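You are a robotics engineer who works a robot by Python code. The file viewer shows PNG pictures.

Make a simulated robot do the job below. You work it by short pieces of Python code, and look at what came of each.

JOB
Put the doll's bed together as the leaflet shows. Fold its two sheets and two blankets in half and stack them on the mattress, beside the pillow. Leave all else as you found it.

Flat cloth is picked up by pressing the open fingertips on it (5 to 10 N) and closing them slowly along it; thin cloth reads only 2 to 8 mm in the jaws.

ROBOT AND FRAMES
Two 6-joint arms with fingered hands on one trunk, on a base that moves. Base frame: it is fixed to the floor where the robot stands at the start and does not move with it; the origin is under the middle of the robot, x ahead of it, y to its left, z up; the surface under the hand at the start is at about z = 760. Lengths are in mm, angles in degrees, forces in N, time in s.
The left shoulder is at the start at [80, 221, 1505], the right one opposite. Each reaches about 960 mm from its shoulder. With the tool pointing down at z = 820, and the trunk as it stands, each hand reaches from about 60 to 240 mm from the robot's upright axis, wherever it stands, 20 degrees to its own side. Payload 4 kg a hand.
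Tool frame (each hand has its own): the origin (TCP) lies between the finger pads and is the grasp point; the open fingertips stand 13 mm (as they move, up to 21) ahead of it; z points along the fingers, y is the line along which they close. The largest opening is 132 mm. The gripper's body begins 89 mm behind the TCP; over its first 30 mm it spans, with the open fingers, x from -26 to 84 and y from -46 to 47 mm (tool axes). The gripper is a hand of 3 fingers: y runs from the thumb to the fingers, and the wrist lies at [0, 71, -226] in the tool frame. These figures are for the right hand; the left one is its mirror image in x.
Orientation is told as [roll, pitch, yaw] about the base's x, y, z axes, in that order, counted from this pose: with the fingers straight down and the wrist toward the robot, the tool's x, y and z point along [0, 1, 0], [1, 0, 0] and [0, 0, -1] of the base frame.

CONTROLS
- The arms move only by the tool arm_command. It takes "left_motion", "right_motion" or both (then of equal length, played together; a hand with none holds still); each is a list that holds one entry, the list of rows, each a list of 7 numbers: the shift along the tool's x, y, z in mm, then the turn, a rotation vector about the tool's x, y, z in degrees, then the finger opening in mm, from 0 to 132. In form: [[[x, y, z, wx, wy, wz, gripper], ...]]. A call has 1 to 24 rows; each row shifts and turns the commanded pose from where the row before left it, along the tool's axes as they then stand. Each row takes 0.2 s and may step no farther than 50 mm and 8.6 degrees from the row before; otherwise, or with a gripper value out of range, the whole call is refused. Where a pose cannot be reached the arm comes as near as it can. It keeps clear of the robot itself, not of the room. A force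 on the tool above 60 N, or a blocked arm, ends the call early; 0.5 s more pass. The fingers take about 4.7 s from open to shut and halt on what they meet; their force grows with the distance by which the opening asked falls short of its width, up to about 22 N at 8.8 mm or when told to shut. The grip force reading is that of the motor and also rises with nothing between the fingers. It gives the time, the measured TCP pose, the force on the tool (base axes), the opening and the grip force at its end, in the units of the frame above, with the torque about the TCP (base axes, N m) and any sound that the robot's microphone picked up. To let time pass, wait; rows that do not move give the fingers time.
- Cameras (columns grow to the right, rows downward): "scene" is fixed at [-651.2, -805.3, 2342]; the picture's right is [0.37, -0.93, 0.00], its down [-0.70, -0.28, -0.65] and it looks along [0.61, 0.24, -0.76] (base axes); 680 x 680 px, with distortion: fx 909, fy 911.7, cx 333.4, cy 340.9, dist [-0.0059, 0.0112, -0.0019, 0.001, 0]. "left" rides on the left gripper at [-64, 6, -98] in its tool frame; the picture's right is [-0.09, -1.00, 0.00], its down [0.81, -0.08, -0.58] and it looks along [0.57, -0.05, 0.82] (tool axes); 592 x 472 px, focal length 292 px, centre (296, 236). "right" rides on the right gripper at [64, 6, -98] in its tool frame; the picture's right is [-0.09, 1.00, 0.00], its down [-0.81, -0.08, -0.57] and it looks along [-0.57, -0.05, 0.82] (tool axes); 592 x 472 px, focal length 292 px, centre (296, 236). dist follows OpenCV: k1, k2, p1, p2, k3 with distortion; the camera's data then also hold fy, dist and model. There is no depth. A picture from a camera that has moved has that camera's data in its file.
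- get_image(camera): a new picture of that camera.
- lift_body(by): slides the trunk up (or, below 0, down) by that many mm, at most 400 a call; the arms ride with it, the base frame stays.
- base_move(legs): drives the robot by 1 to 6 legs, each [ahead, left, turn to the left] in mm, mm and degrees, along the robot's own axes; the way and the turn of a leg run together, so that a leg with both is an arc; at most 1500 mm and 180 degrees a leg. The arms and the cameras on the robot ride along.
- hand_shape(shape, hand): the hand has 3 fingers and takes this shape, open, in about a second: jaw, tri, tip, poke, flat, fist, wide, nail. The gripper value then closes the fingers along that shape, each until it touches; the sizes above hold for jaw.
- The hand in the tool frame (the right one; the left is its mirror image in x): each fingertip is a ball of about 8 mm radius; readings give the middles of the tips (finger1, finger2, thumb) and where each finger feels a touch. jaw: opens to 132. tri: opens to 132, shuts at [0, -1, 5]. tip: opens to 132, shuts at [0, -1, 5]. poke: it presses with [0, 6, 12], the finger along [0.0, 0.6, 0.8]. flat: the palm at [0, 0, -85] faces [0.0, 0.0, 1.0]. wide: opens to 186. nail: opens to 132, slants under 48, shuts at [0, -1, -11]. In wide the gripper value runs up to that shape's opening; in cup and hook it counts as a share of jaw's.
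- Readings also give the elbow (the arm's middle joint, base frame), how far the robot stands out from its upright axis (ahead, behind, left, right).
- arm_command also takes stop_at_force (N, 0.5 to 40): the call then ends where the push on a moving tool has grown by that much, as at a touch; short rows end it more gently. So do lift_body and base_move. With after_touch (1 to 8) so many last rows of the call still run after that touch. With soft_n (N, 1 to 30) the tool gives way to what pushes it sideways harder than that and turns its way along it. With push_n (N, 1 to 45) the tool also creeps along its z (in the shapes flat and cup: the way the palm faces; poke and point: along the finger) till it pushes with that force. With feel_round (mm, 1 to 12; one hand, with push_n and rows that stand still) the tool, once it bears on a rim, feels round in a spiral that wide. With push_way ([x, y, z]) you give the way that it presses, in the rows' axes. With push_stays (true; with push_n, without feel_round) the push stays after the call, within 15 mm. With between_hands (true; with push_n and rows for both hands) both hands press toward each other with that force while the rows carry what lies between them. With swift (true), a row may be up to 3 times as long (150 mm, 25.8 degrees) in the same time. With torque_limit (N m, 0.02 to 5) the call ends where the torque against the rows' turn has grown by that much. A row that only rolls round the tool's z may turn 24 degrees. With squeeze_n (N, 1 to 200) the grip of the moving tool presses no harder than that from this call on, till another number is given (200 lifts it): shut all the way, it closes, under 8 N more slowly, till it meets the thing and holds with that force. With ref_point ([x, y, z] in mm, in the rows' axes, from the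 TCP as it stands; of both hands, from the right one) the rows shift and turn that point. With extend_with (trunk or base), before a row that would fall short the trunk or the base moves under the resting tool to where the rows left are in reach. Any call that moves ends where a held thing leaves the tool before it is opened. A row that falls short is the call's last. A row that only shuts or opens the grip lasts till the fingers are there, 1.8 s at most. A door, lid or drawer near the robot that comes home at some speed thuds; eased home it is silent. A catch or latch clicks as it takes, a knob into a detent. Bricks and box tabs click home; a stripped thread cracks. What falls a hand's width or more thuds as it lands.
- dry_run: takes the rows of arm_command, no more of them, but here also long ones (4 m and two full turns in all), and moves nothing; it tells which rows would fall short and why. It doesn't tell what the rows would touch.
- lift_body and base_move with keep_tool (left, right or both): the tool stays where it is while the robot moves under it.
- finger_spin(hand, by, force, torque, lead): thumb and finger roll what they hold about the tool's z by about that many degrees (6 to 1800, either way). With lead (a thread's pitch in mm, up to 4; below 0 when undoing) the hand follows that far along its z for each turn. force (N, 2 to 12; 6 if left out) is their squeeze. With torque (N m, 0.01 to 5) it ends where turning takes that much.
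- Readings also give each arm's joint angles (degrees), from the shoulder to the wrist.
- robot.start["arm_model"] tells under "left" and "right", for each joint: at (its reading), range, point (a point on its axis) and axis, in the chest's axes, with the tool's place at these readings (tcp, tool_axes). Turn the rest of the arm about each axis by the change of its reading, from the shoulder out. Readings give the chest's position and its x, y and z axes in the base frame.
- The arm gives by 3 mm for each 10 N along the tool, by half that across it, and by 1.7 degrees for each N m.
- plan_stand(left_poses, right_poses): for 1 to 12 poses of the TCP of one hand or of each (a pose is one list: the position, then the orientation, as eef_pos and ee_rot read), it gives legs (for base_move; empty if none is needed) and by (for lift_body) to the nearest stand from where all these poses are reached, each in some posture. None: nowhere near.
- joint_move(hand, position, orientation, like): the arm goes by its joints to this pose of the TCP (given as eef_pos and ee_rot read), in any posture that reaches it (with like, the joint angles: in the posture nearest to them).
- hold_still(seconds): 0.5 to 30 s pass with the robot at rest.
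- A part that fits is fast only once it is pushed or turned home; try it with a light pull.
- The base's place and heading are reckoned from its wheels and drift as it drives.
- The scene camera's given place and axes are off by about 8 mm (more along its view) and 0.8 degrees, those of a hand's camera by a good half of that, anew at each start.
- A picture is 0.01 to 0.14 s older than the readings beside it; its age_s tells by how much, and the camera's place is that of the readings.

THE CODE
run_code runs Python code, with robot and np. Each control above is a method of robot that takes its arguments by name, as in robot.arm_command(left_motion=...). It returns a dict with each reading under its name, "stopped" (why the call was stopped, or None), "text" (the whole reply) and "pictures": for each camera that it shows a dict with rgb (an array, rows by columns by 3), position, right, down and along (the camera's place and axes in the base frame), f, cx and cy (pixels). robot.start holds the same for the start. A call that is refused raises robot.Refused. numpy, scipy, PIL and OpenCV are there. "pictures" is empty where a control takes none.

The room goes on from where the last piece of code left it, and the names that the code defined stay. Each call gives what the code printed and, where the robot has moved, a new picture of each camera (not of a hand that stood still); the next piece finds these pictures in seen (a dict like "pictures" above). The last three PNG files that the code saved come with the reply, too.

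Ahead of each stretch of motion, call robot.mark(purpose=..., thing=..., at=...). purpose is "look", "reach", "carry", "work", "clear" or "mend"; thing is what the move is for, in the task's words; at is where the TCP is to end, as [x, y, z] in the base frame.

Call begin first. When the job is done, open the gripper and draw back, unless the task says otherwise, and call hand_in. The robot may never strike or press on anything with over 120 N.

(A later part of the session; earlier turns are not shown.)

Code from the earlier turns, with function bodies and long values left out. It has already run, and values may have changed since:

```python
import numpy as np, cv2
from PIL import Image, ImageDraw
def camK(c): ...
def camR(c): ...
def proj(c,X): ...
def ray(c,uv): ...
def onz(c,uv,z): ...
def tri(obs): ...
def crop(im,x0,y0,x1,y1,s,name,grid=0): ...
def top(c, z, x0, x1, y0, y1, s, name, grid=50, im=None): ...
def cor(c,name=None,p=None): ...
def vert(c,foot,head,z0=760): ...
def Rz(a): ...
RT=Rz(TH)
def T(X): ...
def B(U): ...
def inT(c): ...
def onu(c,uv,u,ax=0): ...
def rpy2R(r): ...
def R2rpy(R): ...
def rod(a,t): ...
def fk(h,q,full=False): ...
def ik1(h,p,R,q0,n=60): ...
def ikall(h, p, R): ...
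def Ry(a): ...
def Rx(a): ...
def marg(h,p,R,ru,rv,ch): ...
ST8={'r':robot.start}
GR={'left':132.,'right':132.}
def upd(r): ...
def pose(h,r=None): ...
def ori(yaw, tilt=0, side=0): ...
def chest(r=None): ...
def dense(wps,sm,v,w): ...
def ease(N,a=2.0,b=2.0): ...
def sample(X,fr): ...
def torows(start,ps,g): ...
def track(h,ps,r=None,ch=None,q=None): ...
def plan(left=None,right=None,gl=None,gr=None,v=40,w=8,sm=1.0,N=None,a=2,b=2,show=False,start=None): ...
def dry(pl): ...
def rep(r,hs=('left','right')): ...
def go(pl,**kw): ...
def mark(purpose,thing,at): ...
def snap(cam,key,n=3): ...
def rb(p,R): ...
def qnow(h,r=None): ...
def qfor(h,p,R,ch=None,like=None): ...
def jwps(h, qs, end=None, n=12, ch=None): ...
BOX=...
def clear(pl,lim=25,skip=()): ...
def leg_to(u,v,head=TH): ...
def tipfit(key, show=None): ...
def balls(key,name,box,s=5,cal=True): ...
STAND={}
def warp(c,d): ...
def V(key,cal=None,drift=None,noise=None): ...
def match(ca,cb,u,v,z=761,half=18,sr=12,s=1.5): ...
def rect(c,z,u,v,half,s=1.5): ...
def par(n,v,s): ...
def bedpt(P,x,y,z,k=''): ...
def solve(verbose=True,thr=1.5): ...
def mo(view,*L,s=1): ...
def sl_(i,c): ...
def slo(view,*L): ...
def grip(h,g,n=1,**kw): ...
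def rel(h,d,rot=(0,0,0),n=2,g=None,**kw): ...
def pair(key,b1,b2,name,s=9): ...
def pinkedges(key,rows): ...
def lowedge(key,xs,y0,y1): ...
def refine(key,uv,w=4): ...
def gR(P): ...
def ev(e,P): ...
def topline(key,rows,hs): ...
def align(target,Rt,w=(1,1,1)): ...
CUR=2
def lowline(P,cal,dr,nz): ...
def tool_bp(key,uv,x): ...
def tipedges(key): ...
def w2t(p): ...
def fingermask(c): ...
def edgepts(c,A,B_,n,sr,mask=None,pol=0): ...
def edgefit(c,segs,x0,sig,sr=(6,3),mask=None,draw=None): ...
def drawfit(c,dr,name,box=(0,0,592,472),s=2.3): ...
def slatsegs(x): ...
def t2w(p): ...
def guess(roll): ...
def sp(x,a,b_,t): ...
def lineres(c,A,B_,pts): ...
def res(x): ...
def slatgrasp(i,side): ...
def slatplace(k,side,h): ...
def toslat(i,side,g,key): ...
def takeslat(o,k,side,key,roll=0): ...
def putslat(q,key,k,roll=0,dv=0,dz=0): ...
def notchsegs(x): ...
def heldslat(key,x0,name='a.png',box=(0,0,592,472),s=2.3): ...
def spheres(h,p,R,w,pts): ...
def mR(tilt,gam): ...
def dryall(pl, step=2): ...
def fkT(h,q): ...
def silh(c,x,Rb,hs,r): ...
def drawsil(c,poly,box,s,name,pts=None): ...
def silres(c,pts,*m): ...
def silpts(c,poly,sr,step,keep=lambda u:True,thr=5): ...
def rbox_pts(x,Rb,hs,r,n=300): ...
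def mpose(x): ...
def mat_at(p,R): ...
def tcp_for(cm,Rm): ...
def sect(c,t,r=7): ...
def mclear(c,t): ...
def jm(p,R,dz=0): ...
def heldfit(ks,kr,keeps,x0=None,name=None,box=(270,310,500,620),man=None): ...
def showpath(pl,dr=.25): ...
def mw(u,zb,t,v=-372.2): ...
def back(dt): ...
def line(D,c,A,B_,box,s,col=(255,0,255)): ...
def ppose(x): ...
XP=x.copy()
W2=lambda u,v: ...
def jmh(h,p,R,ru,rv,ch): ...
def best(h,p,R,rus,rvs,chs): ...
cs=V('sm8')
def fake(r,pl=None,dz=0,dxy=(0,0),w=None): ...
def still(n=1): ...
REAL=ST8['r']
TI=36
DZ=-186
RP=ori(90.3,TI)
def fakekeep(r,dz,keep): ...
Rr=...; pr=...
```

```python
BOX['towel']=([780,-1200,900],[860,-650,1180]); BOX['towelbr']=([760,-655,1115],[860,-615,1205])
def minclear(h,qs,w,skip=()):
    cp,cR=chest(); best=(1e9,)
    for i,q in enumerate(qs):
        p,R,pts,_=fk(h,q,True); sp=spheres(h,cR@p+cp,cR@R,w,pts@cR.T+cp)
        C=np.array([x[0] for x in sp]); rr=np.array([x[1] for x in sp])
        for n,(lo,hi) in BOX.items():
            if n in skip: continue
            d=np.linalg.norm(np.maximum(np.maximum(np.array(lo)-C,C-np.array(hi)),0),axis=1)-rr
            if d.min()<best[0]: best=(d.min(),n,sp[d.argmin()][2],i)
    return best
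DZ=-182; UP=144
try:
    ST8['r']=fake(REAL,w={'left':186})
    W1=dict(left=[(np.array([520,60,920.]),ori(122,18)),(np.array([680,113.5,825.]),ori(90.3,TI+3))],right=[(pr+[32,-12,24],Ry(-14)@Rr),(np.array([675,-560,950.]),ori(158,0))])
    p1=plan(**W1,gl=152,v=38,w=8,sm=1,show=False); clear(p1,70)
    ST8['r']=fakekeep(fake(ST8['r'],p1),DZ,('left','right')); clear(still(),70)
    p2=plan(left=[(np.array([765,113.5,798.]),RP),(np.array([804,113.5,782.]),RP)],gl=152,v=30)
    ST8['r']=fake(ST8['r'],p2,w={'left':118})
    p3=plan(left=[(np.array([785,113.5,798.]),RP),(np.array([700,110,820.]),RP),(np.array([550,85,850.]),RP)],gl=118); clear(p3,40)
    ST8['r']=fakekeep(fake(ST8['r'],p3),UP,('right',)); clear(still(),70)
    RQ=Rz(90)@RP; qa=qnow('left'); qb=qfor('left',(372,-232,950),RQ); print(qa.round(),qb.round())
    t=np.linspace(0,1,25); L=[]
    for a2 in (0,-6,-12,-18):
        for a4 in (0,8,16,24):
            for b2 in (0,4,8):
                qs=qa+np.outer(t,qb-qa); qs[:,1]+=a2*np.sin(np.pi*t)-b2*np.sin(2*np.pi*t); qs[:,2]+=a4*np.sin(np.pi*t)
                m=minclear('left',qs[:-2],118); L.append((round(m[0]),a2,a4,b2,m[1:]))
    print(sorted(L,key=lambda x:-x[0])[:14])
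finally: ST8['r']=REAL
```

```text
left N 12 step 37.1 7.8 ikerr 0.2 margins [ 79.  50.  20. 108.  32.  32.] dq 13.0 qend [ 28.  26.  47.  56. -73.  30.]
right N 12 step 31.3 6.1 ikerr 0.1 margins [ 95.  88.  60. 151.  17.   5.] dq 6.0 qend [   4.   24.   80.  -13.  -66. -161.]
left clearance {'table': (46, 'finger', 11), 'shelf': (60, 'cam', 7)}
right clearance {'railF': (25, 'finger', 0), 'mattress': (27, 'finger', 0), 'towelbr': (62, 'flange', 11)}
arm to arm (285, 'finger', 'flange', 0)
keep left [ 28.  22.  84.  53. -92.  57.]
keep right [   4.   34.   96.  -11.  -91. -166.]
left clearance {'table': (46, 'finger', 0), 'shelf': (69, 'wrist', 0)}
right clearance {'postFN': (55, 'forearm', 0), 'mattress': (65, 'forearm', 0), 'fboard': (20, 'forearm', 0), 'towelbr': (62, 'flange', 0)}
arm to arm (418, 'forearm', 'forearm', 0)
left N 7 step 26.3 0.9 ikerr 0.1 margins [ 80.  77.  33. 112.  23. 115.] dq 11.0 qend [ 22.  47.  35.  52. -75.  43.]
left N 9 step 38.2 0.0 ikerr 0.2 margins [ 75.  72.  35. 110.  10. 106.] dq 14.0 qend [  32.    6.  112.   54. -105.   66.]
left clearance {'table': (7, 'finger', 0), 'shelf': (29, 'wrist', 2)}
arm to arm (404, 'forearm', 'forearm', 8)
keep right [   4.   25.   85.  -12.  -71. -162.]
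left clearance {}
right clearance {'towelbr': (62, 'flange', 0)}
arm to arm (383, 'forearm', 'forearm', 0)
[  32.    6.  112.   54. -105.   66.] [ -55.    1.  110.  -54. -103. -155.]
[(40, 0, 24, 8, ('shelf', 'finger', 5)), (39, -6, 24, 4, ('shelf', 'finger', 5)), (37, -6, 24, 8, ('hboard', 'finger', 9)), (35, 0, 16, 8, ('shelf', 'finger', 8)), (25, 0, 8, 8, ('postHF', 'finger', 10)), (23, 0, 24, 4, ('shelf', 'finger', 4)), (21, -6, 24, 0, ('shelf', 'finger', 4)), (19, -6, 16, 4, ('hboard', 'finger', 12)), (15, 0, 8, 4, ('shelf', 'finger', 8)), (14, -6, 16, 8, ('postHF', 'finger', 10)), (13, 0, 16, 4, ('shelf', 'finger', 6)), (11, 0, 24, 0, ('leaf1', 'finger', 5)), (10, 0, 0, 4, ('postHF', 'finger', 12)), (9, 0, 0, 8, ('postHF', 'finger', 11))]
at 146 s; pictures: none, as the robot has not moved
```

```python
mark('reach','pillow',[804,113.5,782])
r=upd(robot.hand_shape(shape='wide',hand='left')); rep(r,['left']); print(r['left_fingertips']); GR['left']=186
p1=plan(**W1,gl=152,v=38,w=8,sm=1); ok=dryall(p1)
if ok:
    r=go(p1); print(r['left_fingertips'])
    c=snap('left','p1'); STAND['p1']=CUR
    c=V('p1'); drawsil(c,silh(c,*ppose(XP))[0],(0,0,592,472),2.2,'a.png')
```

```text
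left T [398.7 -16.3 953.2] rpy [  0.2  -0.1 154.8] F [ 0.6 -1.1 -0.7] M [152. 102.   0.] w 184.6 gf 0.0 q [15.6, -17.0, 0.0, 128.7, 25.3, -80.4, 142.0]
t 147.3 stopped: None chest z 1458.3 {}
[[-12.3, 101.4, -11.5], [11.9, 101.0, -11.6], [-0.3, -101.5, -14.1]]
left N 12 step 37.1 7.8 ikerr 0.2 margins [ 79.  50.  20. 108.  32.  32.] dq 13.0 qend [ 28.  26.  47.  56. -73.  30.]
right N 12 step 31.3 6.1 ikerr 0.1 margins [ 95.  88.  61. 151.  17.   5.] dq 6.0 qend [   4.   24.   80.  -13.  -66. -161.]
['every row is in reach']
left T [679.8 113.3 824.5] rpy [-39.1   0.3  90.3] F [1.2 1.  0.1] M [-115.  157. -180.] w 151.8 gf 0.0 q [28.0, 24.9, 0.0, 48.7, 56.4, -73.1, 30.1]
right T [ 674.8 -559.9  951.3] rpy [  0.2   0.3 158.3] F [-0.5  0.3 -0.5] M [-70. -64. -30.] w 35.9 gf 0.2 q [3.9, 23.0, 0.0, 81.6, -12.6, -66.2, -161.2]
t 150.4 stopped: None chest z 1458.3 {"left joints allow a turn about the tool's z of": [230.0, -110.0], "right joints allow a turn about the tool's z of": [110.0, -10.0]}
[[-12.1, 84.1, -0.1], [11.9, 83.4, 0.4], [0.4, -85.0, -1.8]]
at 150 s; pictures: scene, right, left, a.png
```

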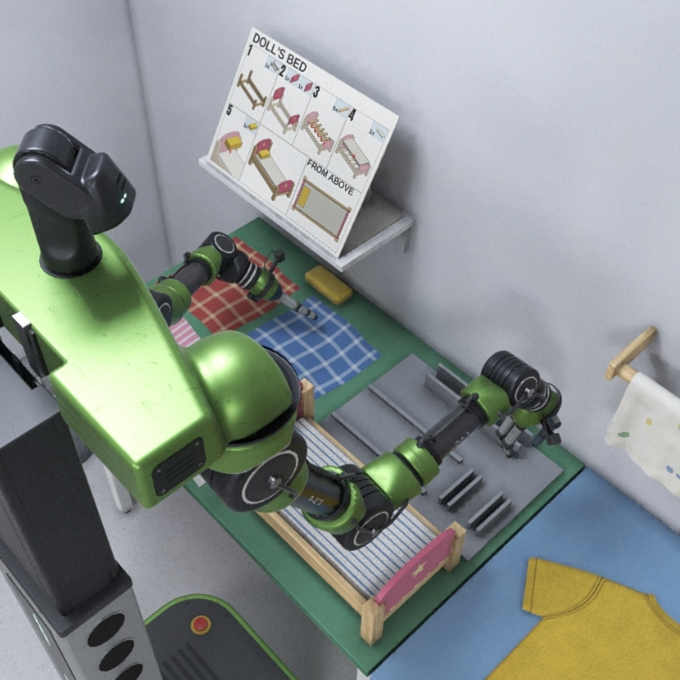

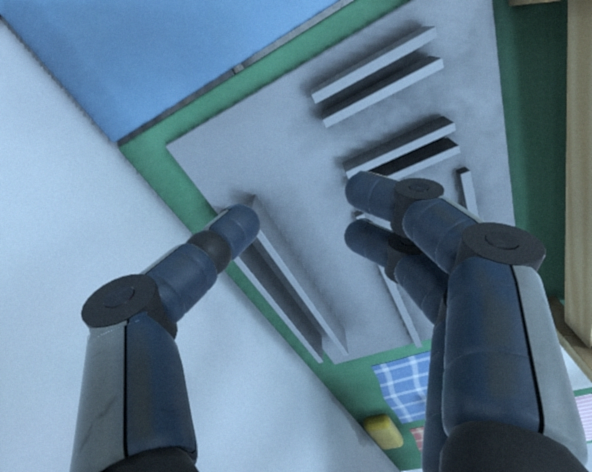

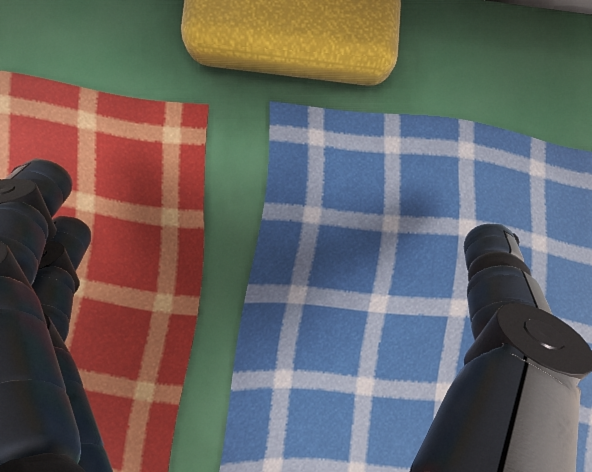

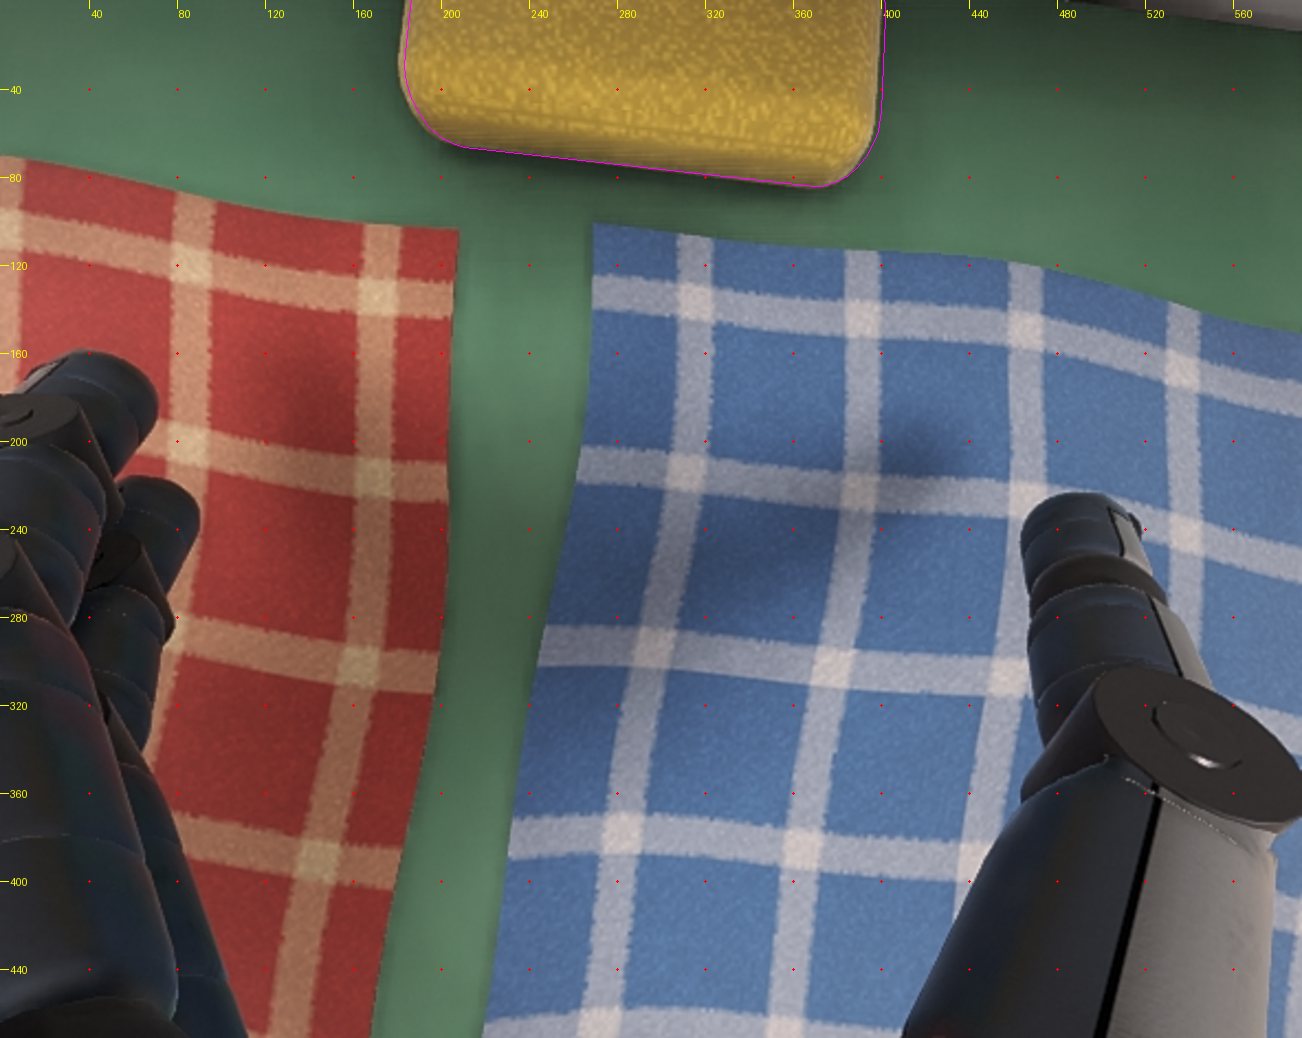

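```python
DZ=-172; TI=37; RP=ori(90.3,TI)
REAL=ST8['r']
try:
    ST8['r']=fakekeep(REAL,DZ,('left','right')); clear(still(),70); print(track('right',[pose('right')])[0][2][2])
    p2=plan(left=[(np.array([765,114.2,798.]),RP),(np.array([803.5,114.2,782.]),RP)],gl=142,v=30)
finally: ST8['r']=REAL
r=upd(robot.lift_body(by=DZ,keep_tool='both')); rep(r)
pp=w2t([803.7,114.7,782])
p2=plan(left=[(np.array([765,pp[1],797.]),RP),(pp,RP)],gl=142,v=28,b=3); clear(p2,50); ok=dryall(p2)
```

```text
keep left [ 28.  21.  83.  53. -91.  56.]
keep right [   4.   33.   96.  -12.  -90. -166.]
left clearance {'table': (45, 'finger', 0)}
right clearance {'postFN': (59, 'forearm', 0), 'fboard': (25, 'forearm', 0), 'towelbr': (63, 'flange', 0)}
arm to arm (416, 'forearm', 'forearm', 0)
[ 318.7 -512.6  991.8]
left N 7 step 26.2 0.6 ikerr 0.1 margins [ 79.  77.  31. 110.  24. 117.] dq 11.0 qend [ 22.  47.  33.  54. -73.  41.]
left T [679.8 112.7 825.1] rpy [-39.    0.4  90.3] F [2.  0.5 0.2] M [ -34.  270. -150.] w 151.8 gf 0.0 q [28.0, 20.9, 0.0, 84.1, 52.9, -91.7, 56.0]
right T [ 674.6 -559.7  951.7] rpy [  0.2   0.3 158.3] F [-0.4  0.5 -0.2] M [-75. -78.   0.] w 35.9 gf 0.1 q [3.9, 32.5, 0.0, 97.0, -11.5, -90.4, -166.5]
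t 153.5 stopped: None chest z 1286.6 {}
left N 8 step 23.8 0.5 ikerr 0.2 margins [ 79.  77.  32. 111.  24. 116.] dq 9.0 qend [ 22.  47.  34.  53. -73.  41.]
left clearance {'table': (3, 'finger', 7), 'wall': (33, 'finger', 7), 'shelf': (36, 'wrist', 3)}
arm to arm (416, 'forearm', 'forearm', 0)
['every row is in reach']
at 154 s; pictures: scene
```

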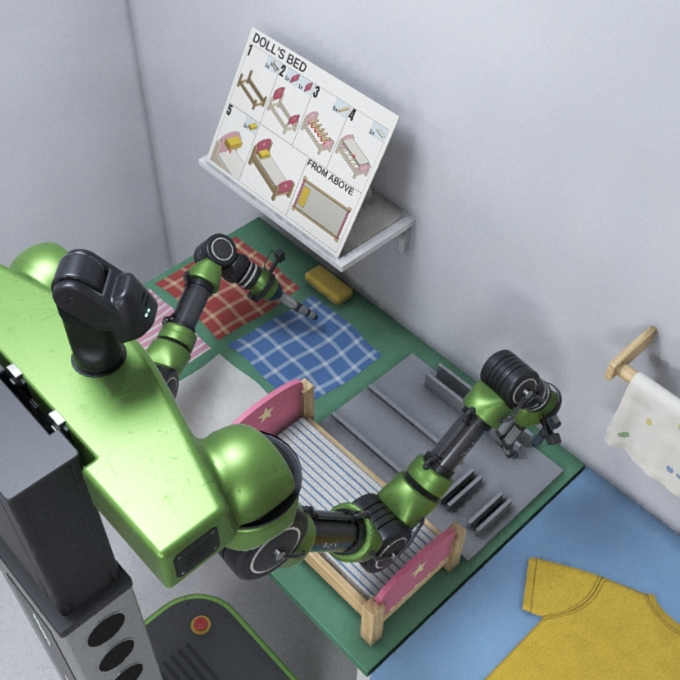

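```python
r=go(p2)
c=snap('left','p2'); STAND['p2']=CUR
print(r['left_fingertips'],r.get('left_touch'))
if not r['stopped']:
    r=grip('left',0,1,squeeze_n=14)
c=V('p2'); drawsil(c,silh(c,*ppose(XP))[0],(0,0,592,472),2,'a.png')
```

```text
left T [803.8 115.  781.6] rpy [-37.2   0.1  90.2] F [1.4 0.8 0. ] M [ -96.  187. -170.] w 136.5 gf 0.2 q [22.6, 45.5, 0.0, 36.1, 53.3, -74.2, 41.6]
t 156.3 stopped: None chest z 1286.7 {"left joints allow a turn about the tool's z of": [240.0, -90.0]}
[[-12.6, 79.2, 3.0], [12.5, 79.2, 2.8], [0.1, -80.4, 1.8]] None
left T [803.4 114.6 782.3] rpy [-37.2   0.3  90.2] F [ 1.1 -0.4  1.6] M [-164.  167. -100.] w 125.8 gf 14.2 q [22.6, 45.5, 0.0, 36.1, 53.5, -74.4, 41.6]
t 157.8 stopped: None chest z 1286.7 {'left_mean force': [1.23, -0.26, 0.94], 'left_touch': [[-11.0, 63.4, 2.2], [13.2, 62.1, -20.0], [2.7, -62.2, -12.0]], 'right_mean force': [-0.42, 0.55, -0.33], "left joints allow a turn about the tool's z of": [240.0, -90.0]}
[[[-12.0, 68.1, 5.9], [11.5, 71.0, 4.9], [-0.5, -72.5, 3.6]]]
at 158 s; pictures: scene, left, a.png
```

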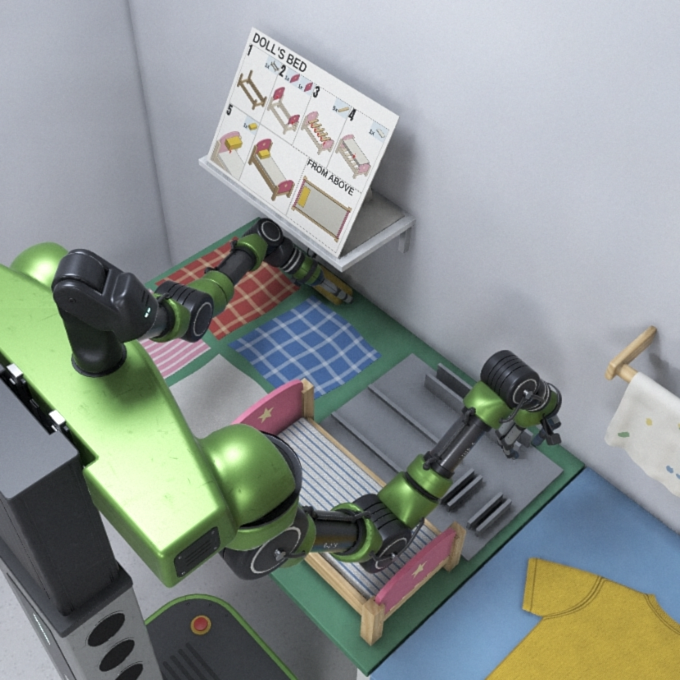

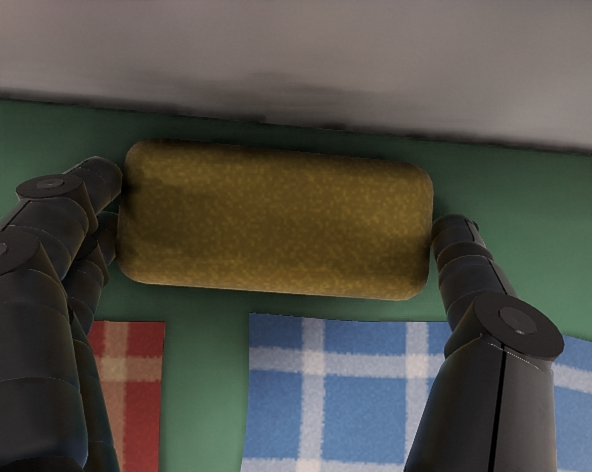

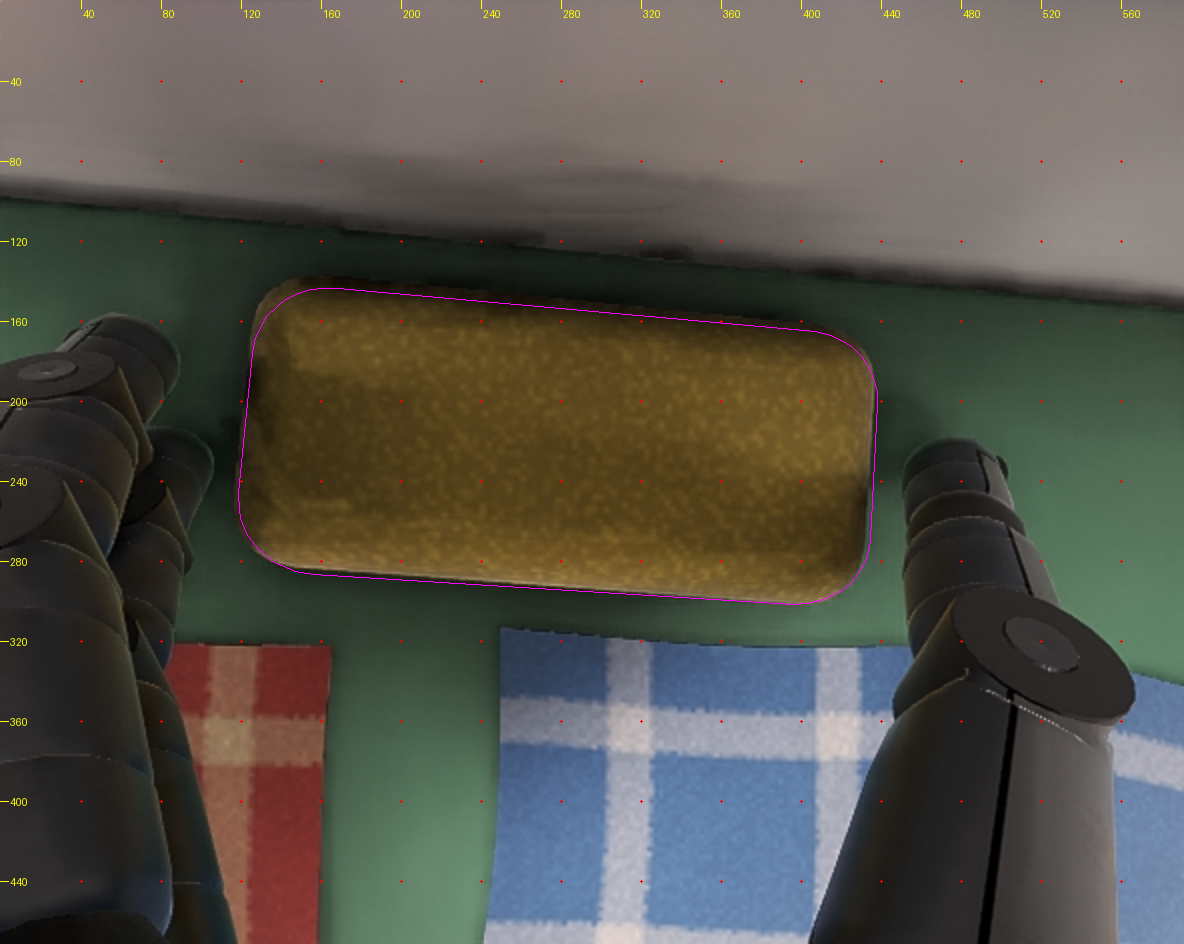

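```python
p,R=pose('left'); PT_=(R.T@(w2t([806.6,114.7,775.5])-p),R.T@Rz(.3)); print(PT_[0])
mark('carry','pillow',[372,-219,878])
p3=plan(left=[(np.array([796,114.5,803.]),RP),(np.array([700,110,822.]),RP),(np.array([550,85,852.]),RP)],v=36,a=3); clear(p3,40); ok=dryall(p3)
if ok:
    r=go(p3); print(r.get('left_touch'))
    if not r['stopped']:
        r=upd(robot.lift_body(by=134,keep_tool='right')); rep(r); print(r.get('left_touch'))
c=snap('left','p3'); STAND['p3']=CUR
p,R=pose('left'); c=V('p3'); drawsil(c,silh(c,t2w(p+R@PT_[0]),R@PT_[1],XP[3:6],13)[0],(0,0,592,472),2,'a.png')
```

```text
[ 1.9 -0.3  7.1]
left N 11 step 32.3 0.1 ikerr 0.1 margins [ 74.  70.  35. 110.  12. 108.] dq 11.0 qend [  33.    4.  112.   54. -103.   64.]
left clearance {'table': (6, 'finger', 0), 'wall': (36, 'finger', 0), 'shelf': (27, 'wrist', 2)}
arm to arm (400, 'forearm', 'forearm', 10)
['every row is in reach']
left T [550.3  84.4 852.1] rpy [-36.8   0.   90.2] F [ 2.1  0.6 -0.3] M [ -66.  267. -160.] w 125.6 gf 13.8 q [32.6, 4.3, 0.0, 112.2, 54.2, -103.5, 63.7]
t 161.2 stopped: None chest z 1286.7 {'left_touch': [[-11.2, 63.0, 1.9], [13.2, 63.3, -19.8], [0.9, -61.7, -9.6]], "left joints allow a turn about the tool's z of": [20.0, -100.0]}
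[[-11.2, 63.0, 1.9], [13.2, 63.3, -19.8], [0.9, -61.7, -9.6]]
left T [550.5  83.8 985.5] rpy [-36.8  -0.1  90.2] F [ 1.8  1.  -0.7] M [-135.  202. -200.] w 125.6 gf 14.5 q [32.5, 4.2, 0.0, 112.1, 54.2, -103.4, 63.6]
right T [ 674.7 -560.2  950.5] rpy [  0.2   0.3 158.4] F [-0.4  0.4 -0.2] M [-52. -79.   0.] w 35.9 gf 0.0 q [3.9, 24.3, 0.0, 86.0, -12.1, -71.7, -162.6]
t 163.7 stopped: None chest z 1420.7 {'left_touch': [[-11.0, 62.8, 1.4], [12.4, 62.7, -20.2], [0.8, -61.9, -10.3]]}
[[-11.0, 62.8, 1.4], [12.4, 62.7, -20.2], [0.8, -61.9, -10.3]]
at 164 s; pictures: scene, left, a.png
```

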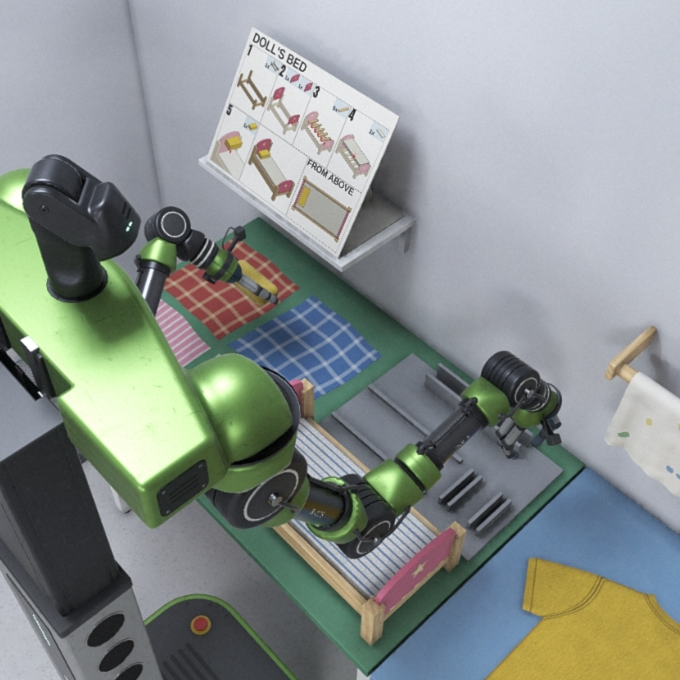

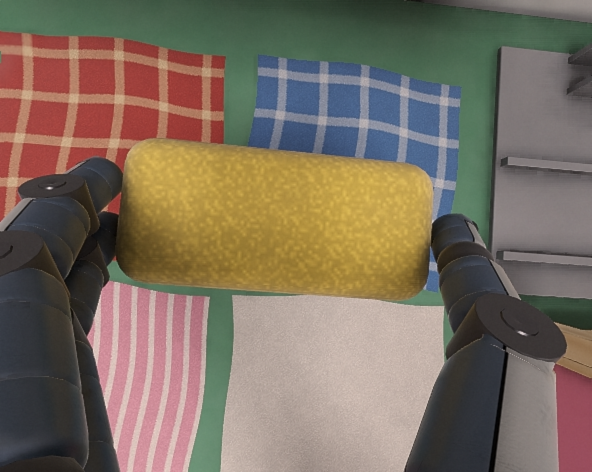

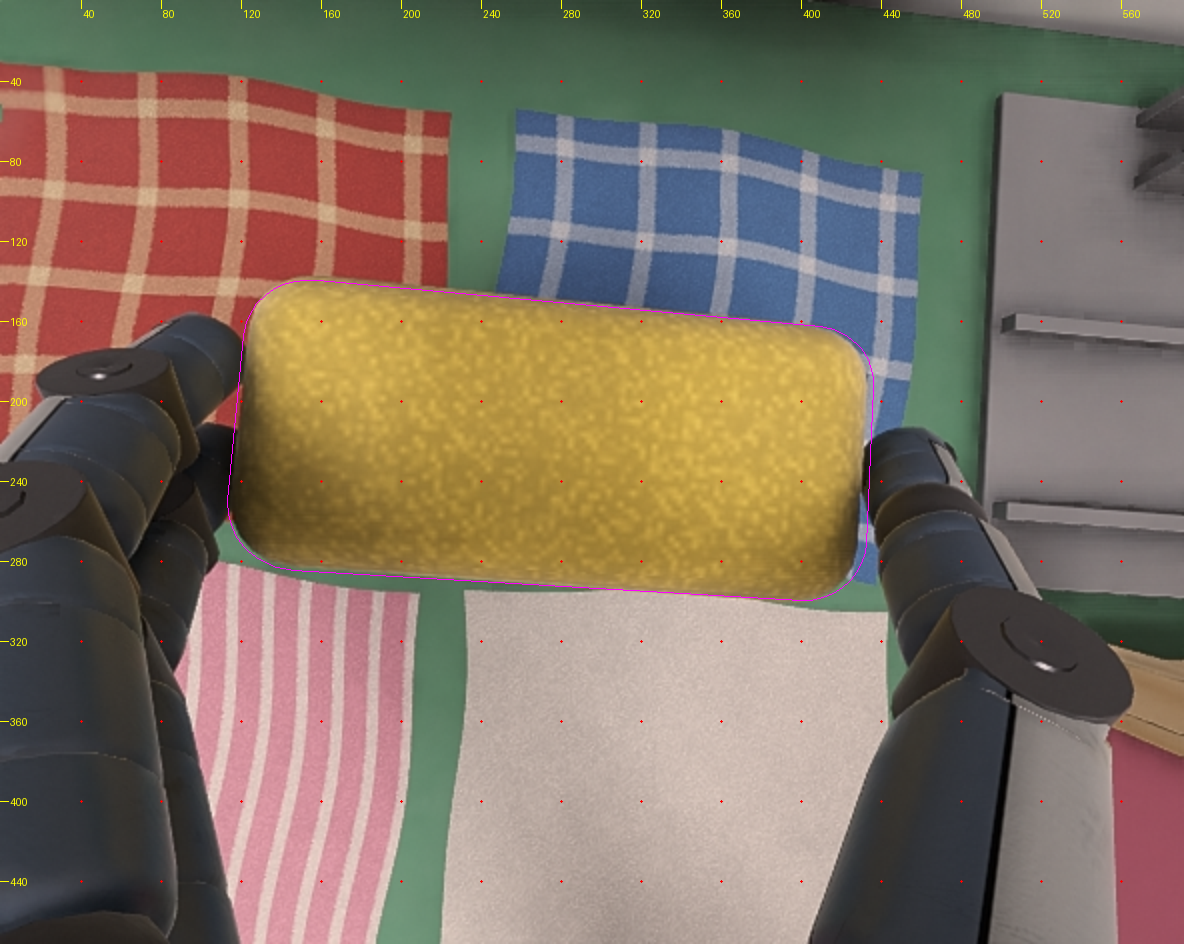

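```python
RQ=Rz(90.2)@PT_[1].T
pq=w2t([372.2,-217,855.8+15.7])-RQ@PT_[0]; print(pq)
up=pq+[0,-10,62]
qa=qnow('left'); qb=qfor('left',up,RQ); print(qa,qb.round())
t=np.linspace(0,1,25); qs=qa+np.outer(t,qb-qa); qs[:,1]+=-1*np.sin(np.pi*t)-8*np.sin(2*np.pi*t); qs[:,2]+=19*np.sin(np.pi*t)
print(minclear('left',qs,126))
wps=[fkT('left',q) for q in qs[1:-1]]+[(up,RQ),(pq+[0,-2,14],RQ)]
p4=plan(left=wps,v=36,w=8,sm=.8,show=True,b=3); clear(p4,60); ok=dryall(p4)
```

```text
[ 371.4 -220.1  878.3]
[  32.5    4.2  112.1   54.2 -103.4   63.6] [ -55.    1.  108.  -54. -102. -154.]
(np.float64(33.4046696827232), 'postHN', 'finger', 24)
left N 41 step 21.0 8.0 ikerr 0.1 margins [ 52.  61.  18. 111.  12.  21.] dq 6.0 qend [ -55.   -1.  102.  -53.  -97. -148.]
   [550.  80. 985.] [  32.    4.  112.   53. -103.   62.] 0 elbow [ 139.  -21. 1049.] wrist [ 415.  149. 1166.]
   [550.  67. 985.] [  30.    3.  114.   51. -103.   57.] 0 elbow [ 132.  -27. 1048.] wrist [ 413.  133. 1165.]
   [550.  50. 984.] [  27.    1.  115.   48. -103.   51.] 0 elbow [ 123.  -35. 1046.] wrist [ 411.  114. 1164.]
   [550.  34. 984.] [  25.   -1.  117.   45. -103.   44.] 0 elbow [ 115.  -41. 1045.] wrist [ 409.   95. 1164.]
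   [550.  17. 986.] [  22.   -2.  118.   42. -103.   38.] 0 elbow [ 108.  -45. 1045.] wrist [ 407.   77. 1164.]
   [550.   0. 989.] [  20.   -3.  120.   39. -103.   32.] 0 elbow [ 101.  -49. 1044.] wrist [ 404.   60. 1165.]
   [550. -16. 993.] [  17.   -4.  121.   35. -103.   26.] 0 elbow [  96.  -51. 1044.] wrist [ 402.   44. 1167.]
   [550. -33. 998.] [  15.   -5.  122.   32. -103.   20.] 0 elbow [  91.  -53. 1044.] wrist [ 401.   29. 1170.]
   [ 550.  -49. 1004.] [  13.   -5.  124.   30. -103.   14.] 0 elbow [  88.  -54. 1044.] wrist [ 399.   15. 1174.]
   [ 551.  -66. 1010.] [  10.   -5.  125.   27. -103.    8.] 0 elbow [  87.  -54. 1044.] wrist [ 399.    1. 1178.]
   [ 552.  -82. 1017.] [   8.   -5.  126.   24. -103.    2.] 0 elbow [  87.  -55. 1044.] wrist [ 398.  -12. 1183.]
   [ 552.  -99. 1025.] [   5.   -5.  126.   21. -103.   -4.] 0 elbow [  88.  -55. 1044.] wrist [ 399.  -25. 1189.]
   [ 553. -115. 1033.] [   3.   -5.  127.   18. -103.   -9.] 0 elbow [  91.  -55. 1044.] wrist [ 399.  -38. 1196.]
   [ 554. -132. 1041.] [   1.   -4.  128.   15. -103.  -15.] 0 elbow [  95.  -55. 1044.] wrist [ 401.  -51. 1202.]
   [ 554. -148. 1049.] [  -2.   -3.  128.   12. -103.  -21.] 0 elbow [ 101.  -55. 1044.] wrist [ 402.  -64. 1210.]
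   [ 554. -165. 1057.] [  -4.   -2.  129.    9. -103.  -27.] 0 elbow [ 107.  -57. 1045.] wrist [ 404.  -77. 1217.]
   [ 554. -182. 1064.] [  -6.   -1.  129.    6. -103.  -33.] 0 elbow [ 114.  -58. 1045.] wrist [ 406.  -91. 1224.]
   [ 554. -198. 1070.] [  -9.    0.  129.    3. -103.  -39.] 0 elbow [ 122.  -61. 1046.] wrist [ 408. -105. 1232.]
   [ 552. -214. 1076.] [ -11.    1.  129.    0. -103.  -45.] 0 elbow [ 130.  -64. 1047.] wrist [ 410. -120. 1239.]
   [ 550. -229. 1079.] [ -14.    3.  129.   -3. -103.  -51.] 0 elbow [ 138.  -68. 1048.] wrist [ 411. -135. 1246.]
   [ 547. -244. 1082.] [ -16.    4.  128.   -6. -103.  -57.] 0 elbow [ 145.  -73. 1049.] wrist [ 412. -151. 1252.]
   [ 543. -258. 1082.] [ -19.    5.  128.   -9. -103.  -64.] 0 elbow [ 152.  -78. 1051.] wrist [ 413. -167. 1257.]
   [ 537. -271. 1080.] [ -21.    6.  127.  -12. -103.  -70.] 0 elbow [ 157.  -84. 1052.] wrist [ 413. -183. 1260.]
   [ 531. -282. 1075.] [ -24.    7.  126.  -16. -102.  -76.] 0 elbow [ 161.  -89. 1053.] wrist [ 412. -200. 1262.]
   [ 523. -291. 1069.] [ -26.    8.  126.  -19. -102.  -83.] 0 elbow [ 164.  -95. 1055.] wrist [ 410. -216. 1263.]
   [ 514. -298. 1060.] [ -29.    8.  125.  -22. -102.  -89.] 0 elbow [ 165. -100. 1055.] wrist [ 407. -233. 1261.]
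   [ 504. -302. 1050.] [ -31.    9.  123.  -25. -102.  -95.] 0 elbow [ 165. -104. 1056.] wrist [ 403. -249. 1257.]
   [ 493. -305. 1038.] [ -34.    9.  122.  -28. -102. -101.] 0 elbow [ 163. -107. 1056.] wrist [ 399. -264. 1251.]
   [ 481. -305. 1026.] [ -36.    9.  121.  -31. -102. -107.] 0 elbow [ 160. -110. 1056.] wrist [ 393. -279. 1244.]
   [ 468. -303. 1013.] [ -38.    8.  120.  -33. -102. -112.] 0 elbow [ 156. -111. 1055.] wrist [ 386. -293. 1235.]
   [ 455. -298. 1000.] [ -40.    8.  118.  -36. -102. -118.] 0 elbow [ 151. -112. 1054.] wrist [ 378. -306. 1224.]
   [ 442. -292.  988.] [ -43.    7.  117.  -39. -102. -123.] 0 elbow [ 145. -111. 1053.] wrist [ 370. -318. 1212.]
   [ 429. -284.  977.] [ -45.    6.  115.  -42. -102. -129.] 0 elbow [ 139. -110. 1052.] wrist [ 360. -329. 1198.]
   [ 417. -275.  966.] [ -47.    5.  114.  -44. -102. -134.] 0 elbow [ 133. -107. 1051.] wrist [ 350. -339. 1184.]
   [ 405. -265.  958.] [ -49.    4.  112.  -47. -102. -139.] 0 elbow [ 127. -104. 1050.] wrist [ 339. -347. 1169.]
   [ 393. -254.  951.] [ -51.    3.  111.  -49. -102. -144.] 0 elbow [ 121. -101. 1048.] wrist [ 328. -355. 1154.]
   [ 383. -243.  944.] [ -53.    2.  109.  -51. -102. -148.] 0 elbow [ 115.  -96. 1047.] wrist [ 316. -361. 1138.]
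   [ 375. -233.  933.] [ -54.    1.  107.  -53. -101. -151.] 0 elbow [ 109.  -90. 1046.] wrist [ 305. -363. 1117.]
   [ 372. -226.  913.] [ -55.   -0.  105.  -53.  -99. -150.] 0 elbow [ 104.  -84. 1045.] wrist [ 301. -362. 1094.]
   [ 372. -223.  898.] [ -55.   -1.  103.  -53.  -97. -149.] 0 elbow [ 102.  -80. 1045.] wrist [ 300. -359. 1077.]
   [ 371. -222.  892.] [ -55.   -1.  102.  -53.  -97. -148.] 0 elbow [ 101.  -79. 1045.] wrist [ 300. -359. 1072.]
left clearance {'shelf': (59, 'finger', 12), 'mattress': (17, 'finger', 40), 'hboard': (27, 'finger', 40)}
arm to arm (28, 'wrist', 'forearm', 38)
['every row is in reach']
at 164 s; pictures: scene
```

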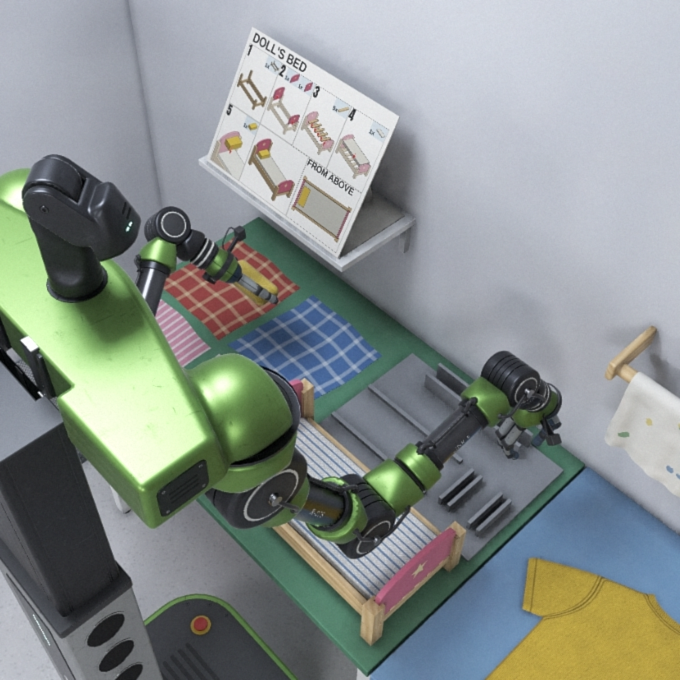

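```python
r=go(p4); print(r.get('left_touch'))
c=snap('left','p4'); STAND['p4']=CUR; snap('scene','sp4')
p,R=pose('left'); c=V('p4'); cm=t2w(p+R@PT_[0]); print(cm)
I=drawsil(c,silh(c,cm,R@PT_[1],XP[3:6],13)[0],(0,0,592,472),2.2,None); D=ImageDraw.Draw(I)
for A,B_ in [((459,-500,854),(458,-180,854)),((286,-500,854),(285,-180,854)),((286,-181,854),(458,-181,854)),((463.9,-183.3,839),(463.9,-183.3,929)),((281.1,-183.3,839),(281.1,-183.3,929))]: line(D,c,A,B_,np.array([0,0]),2.2,(255,255,0))
I.save('a.png')
```

```text
left T [ 371.2 -222.6  892.9] rpy [ -37.1    0.4 -179.6] F [1.4 0.1 0.8] M [-127.  184.  130.] w 125.3 gf 14.1 q [-54.8, -1.5, 0.0, 102.5, -53.3, -97.3, -147.6]
t 173.8 stopped: None chest z 1420.6 {'left_touch': [[-10.8, 61.7, 2.9], [12.5, 62.0, -19.6], [1.5, -62.8, -9.7]], "left joints allow a turn about the tool's z of": [20.0, -40.0]}
[[-10.8, 61.7, 2.9], [12.5, 62.0, -19.6], [1.5, -62.8, -9.7]]
[ 372.  -219.5  886.1]
at 174 s; pictures: scene, left, a.png
```

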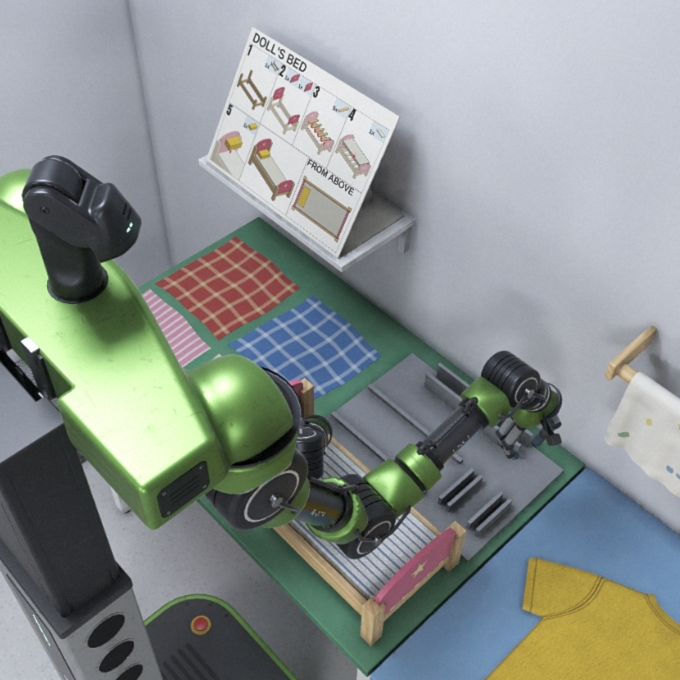

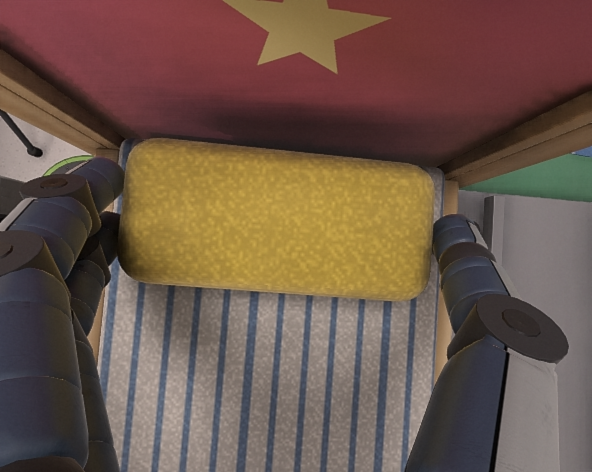

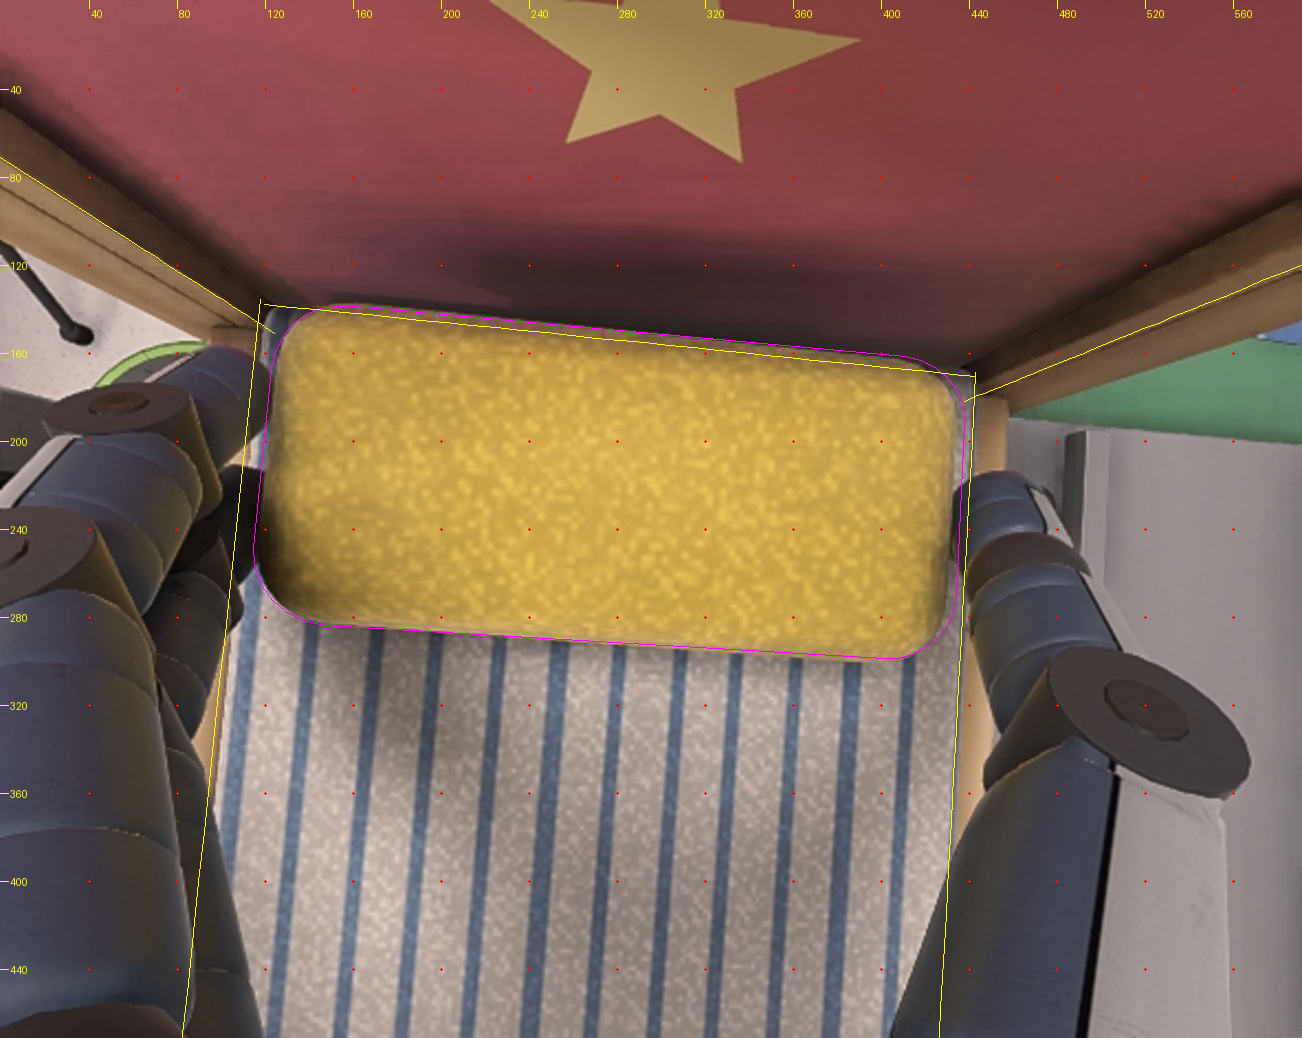

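```python
p,R=pose('left')
pl=plan(left=[(p+[0.3,3,-16],RQ)],N=4,a=0,b=2.5)
r=go(pl,stop_at_force=3)
mark('clear','pillow',[372,-270,990])
r=grip('left',144,1)
c=snap('left','p5'); STAND['p5']=CUR
c=V('p5'); drawsil(c,silh(c,np.array([372.3,-216.5,871.5]),Rz(90.2),XP[3:6],13)[0],(0,0,592,472),2,'a.png')
```

```text
left N 4 step 5.8 0.2 ikerr 0.1 margins [ 53.  64.  46. 111.  19.  25.] dq 1.0 qend [ -54.   -2.  100.  -53.  -95. -146.]
left T [ 372.4 -219.4  877.9] rpy [-37.2   0.3 180. ] F [ 0.7 -0.   1.1] M [-117.   90.   60.] w 125.3 gf 14.3 q [-54.5, -2.1, 0.0, 100.7, -53.0, -95.2, -146.2]
t 175.4 stopped: stopped in row 4 (left hand): the force on the tool changed by as much as was asked; the commanded pose now lies on the row's line, as far along as the tool got chest z 1420.6 {'left_touch': [[-11.1, 62.3, 2.7], [13.1, 62.0, -19.9], [0.9, -63.3, -10.2]], "left joints allow a turn about the tool's z of": [20.0, -40.0], 'stopped in row 4 (left hand)': "the force on the tool changed by as much as was asked; the commanded pose now lies on the row's line, as far along as the tool got"}
left T [ 372.3 -219.4  878.1] rpy [-37.2   0.3 180. ] F [ 0.6 -0.7  1.4] M [-59.  83.  70.] w 146.4 gf 0.1 q [-54.5, -2.1, 0.0, 100.7, -53.0, -95.2, -146.2]
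t 176.8 stopped: None chest z 1420.6 {'left_mean force': [0.69, -0.43, 1.43], 'right_mean force': [-0.19, 0.48, -0.09], "left joints allow a turn about the tool's z of": [20.0, -40.0]}
[[[-11.8, 79.5, 2.6], [11.8, 79.9, 2.6], [0.3, -80.7, -0.1]]]
at 177 s; pictures: scene, left, a.png
```

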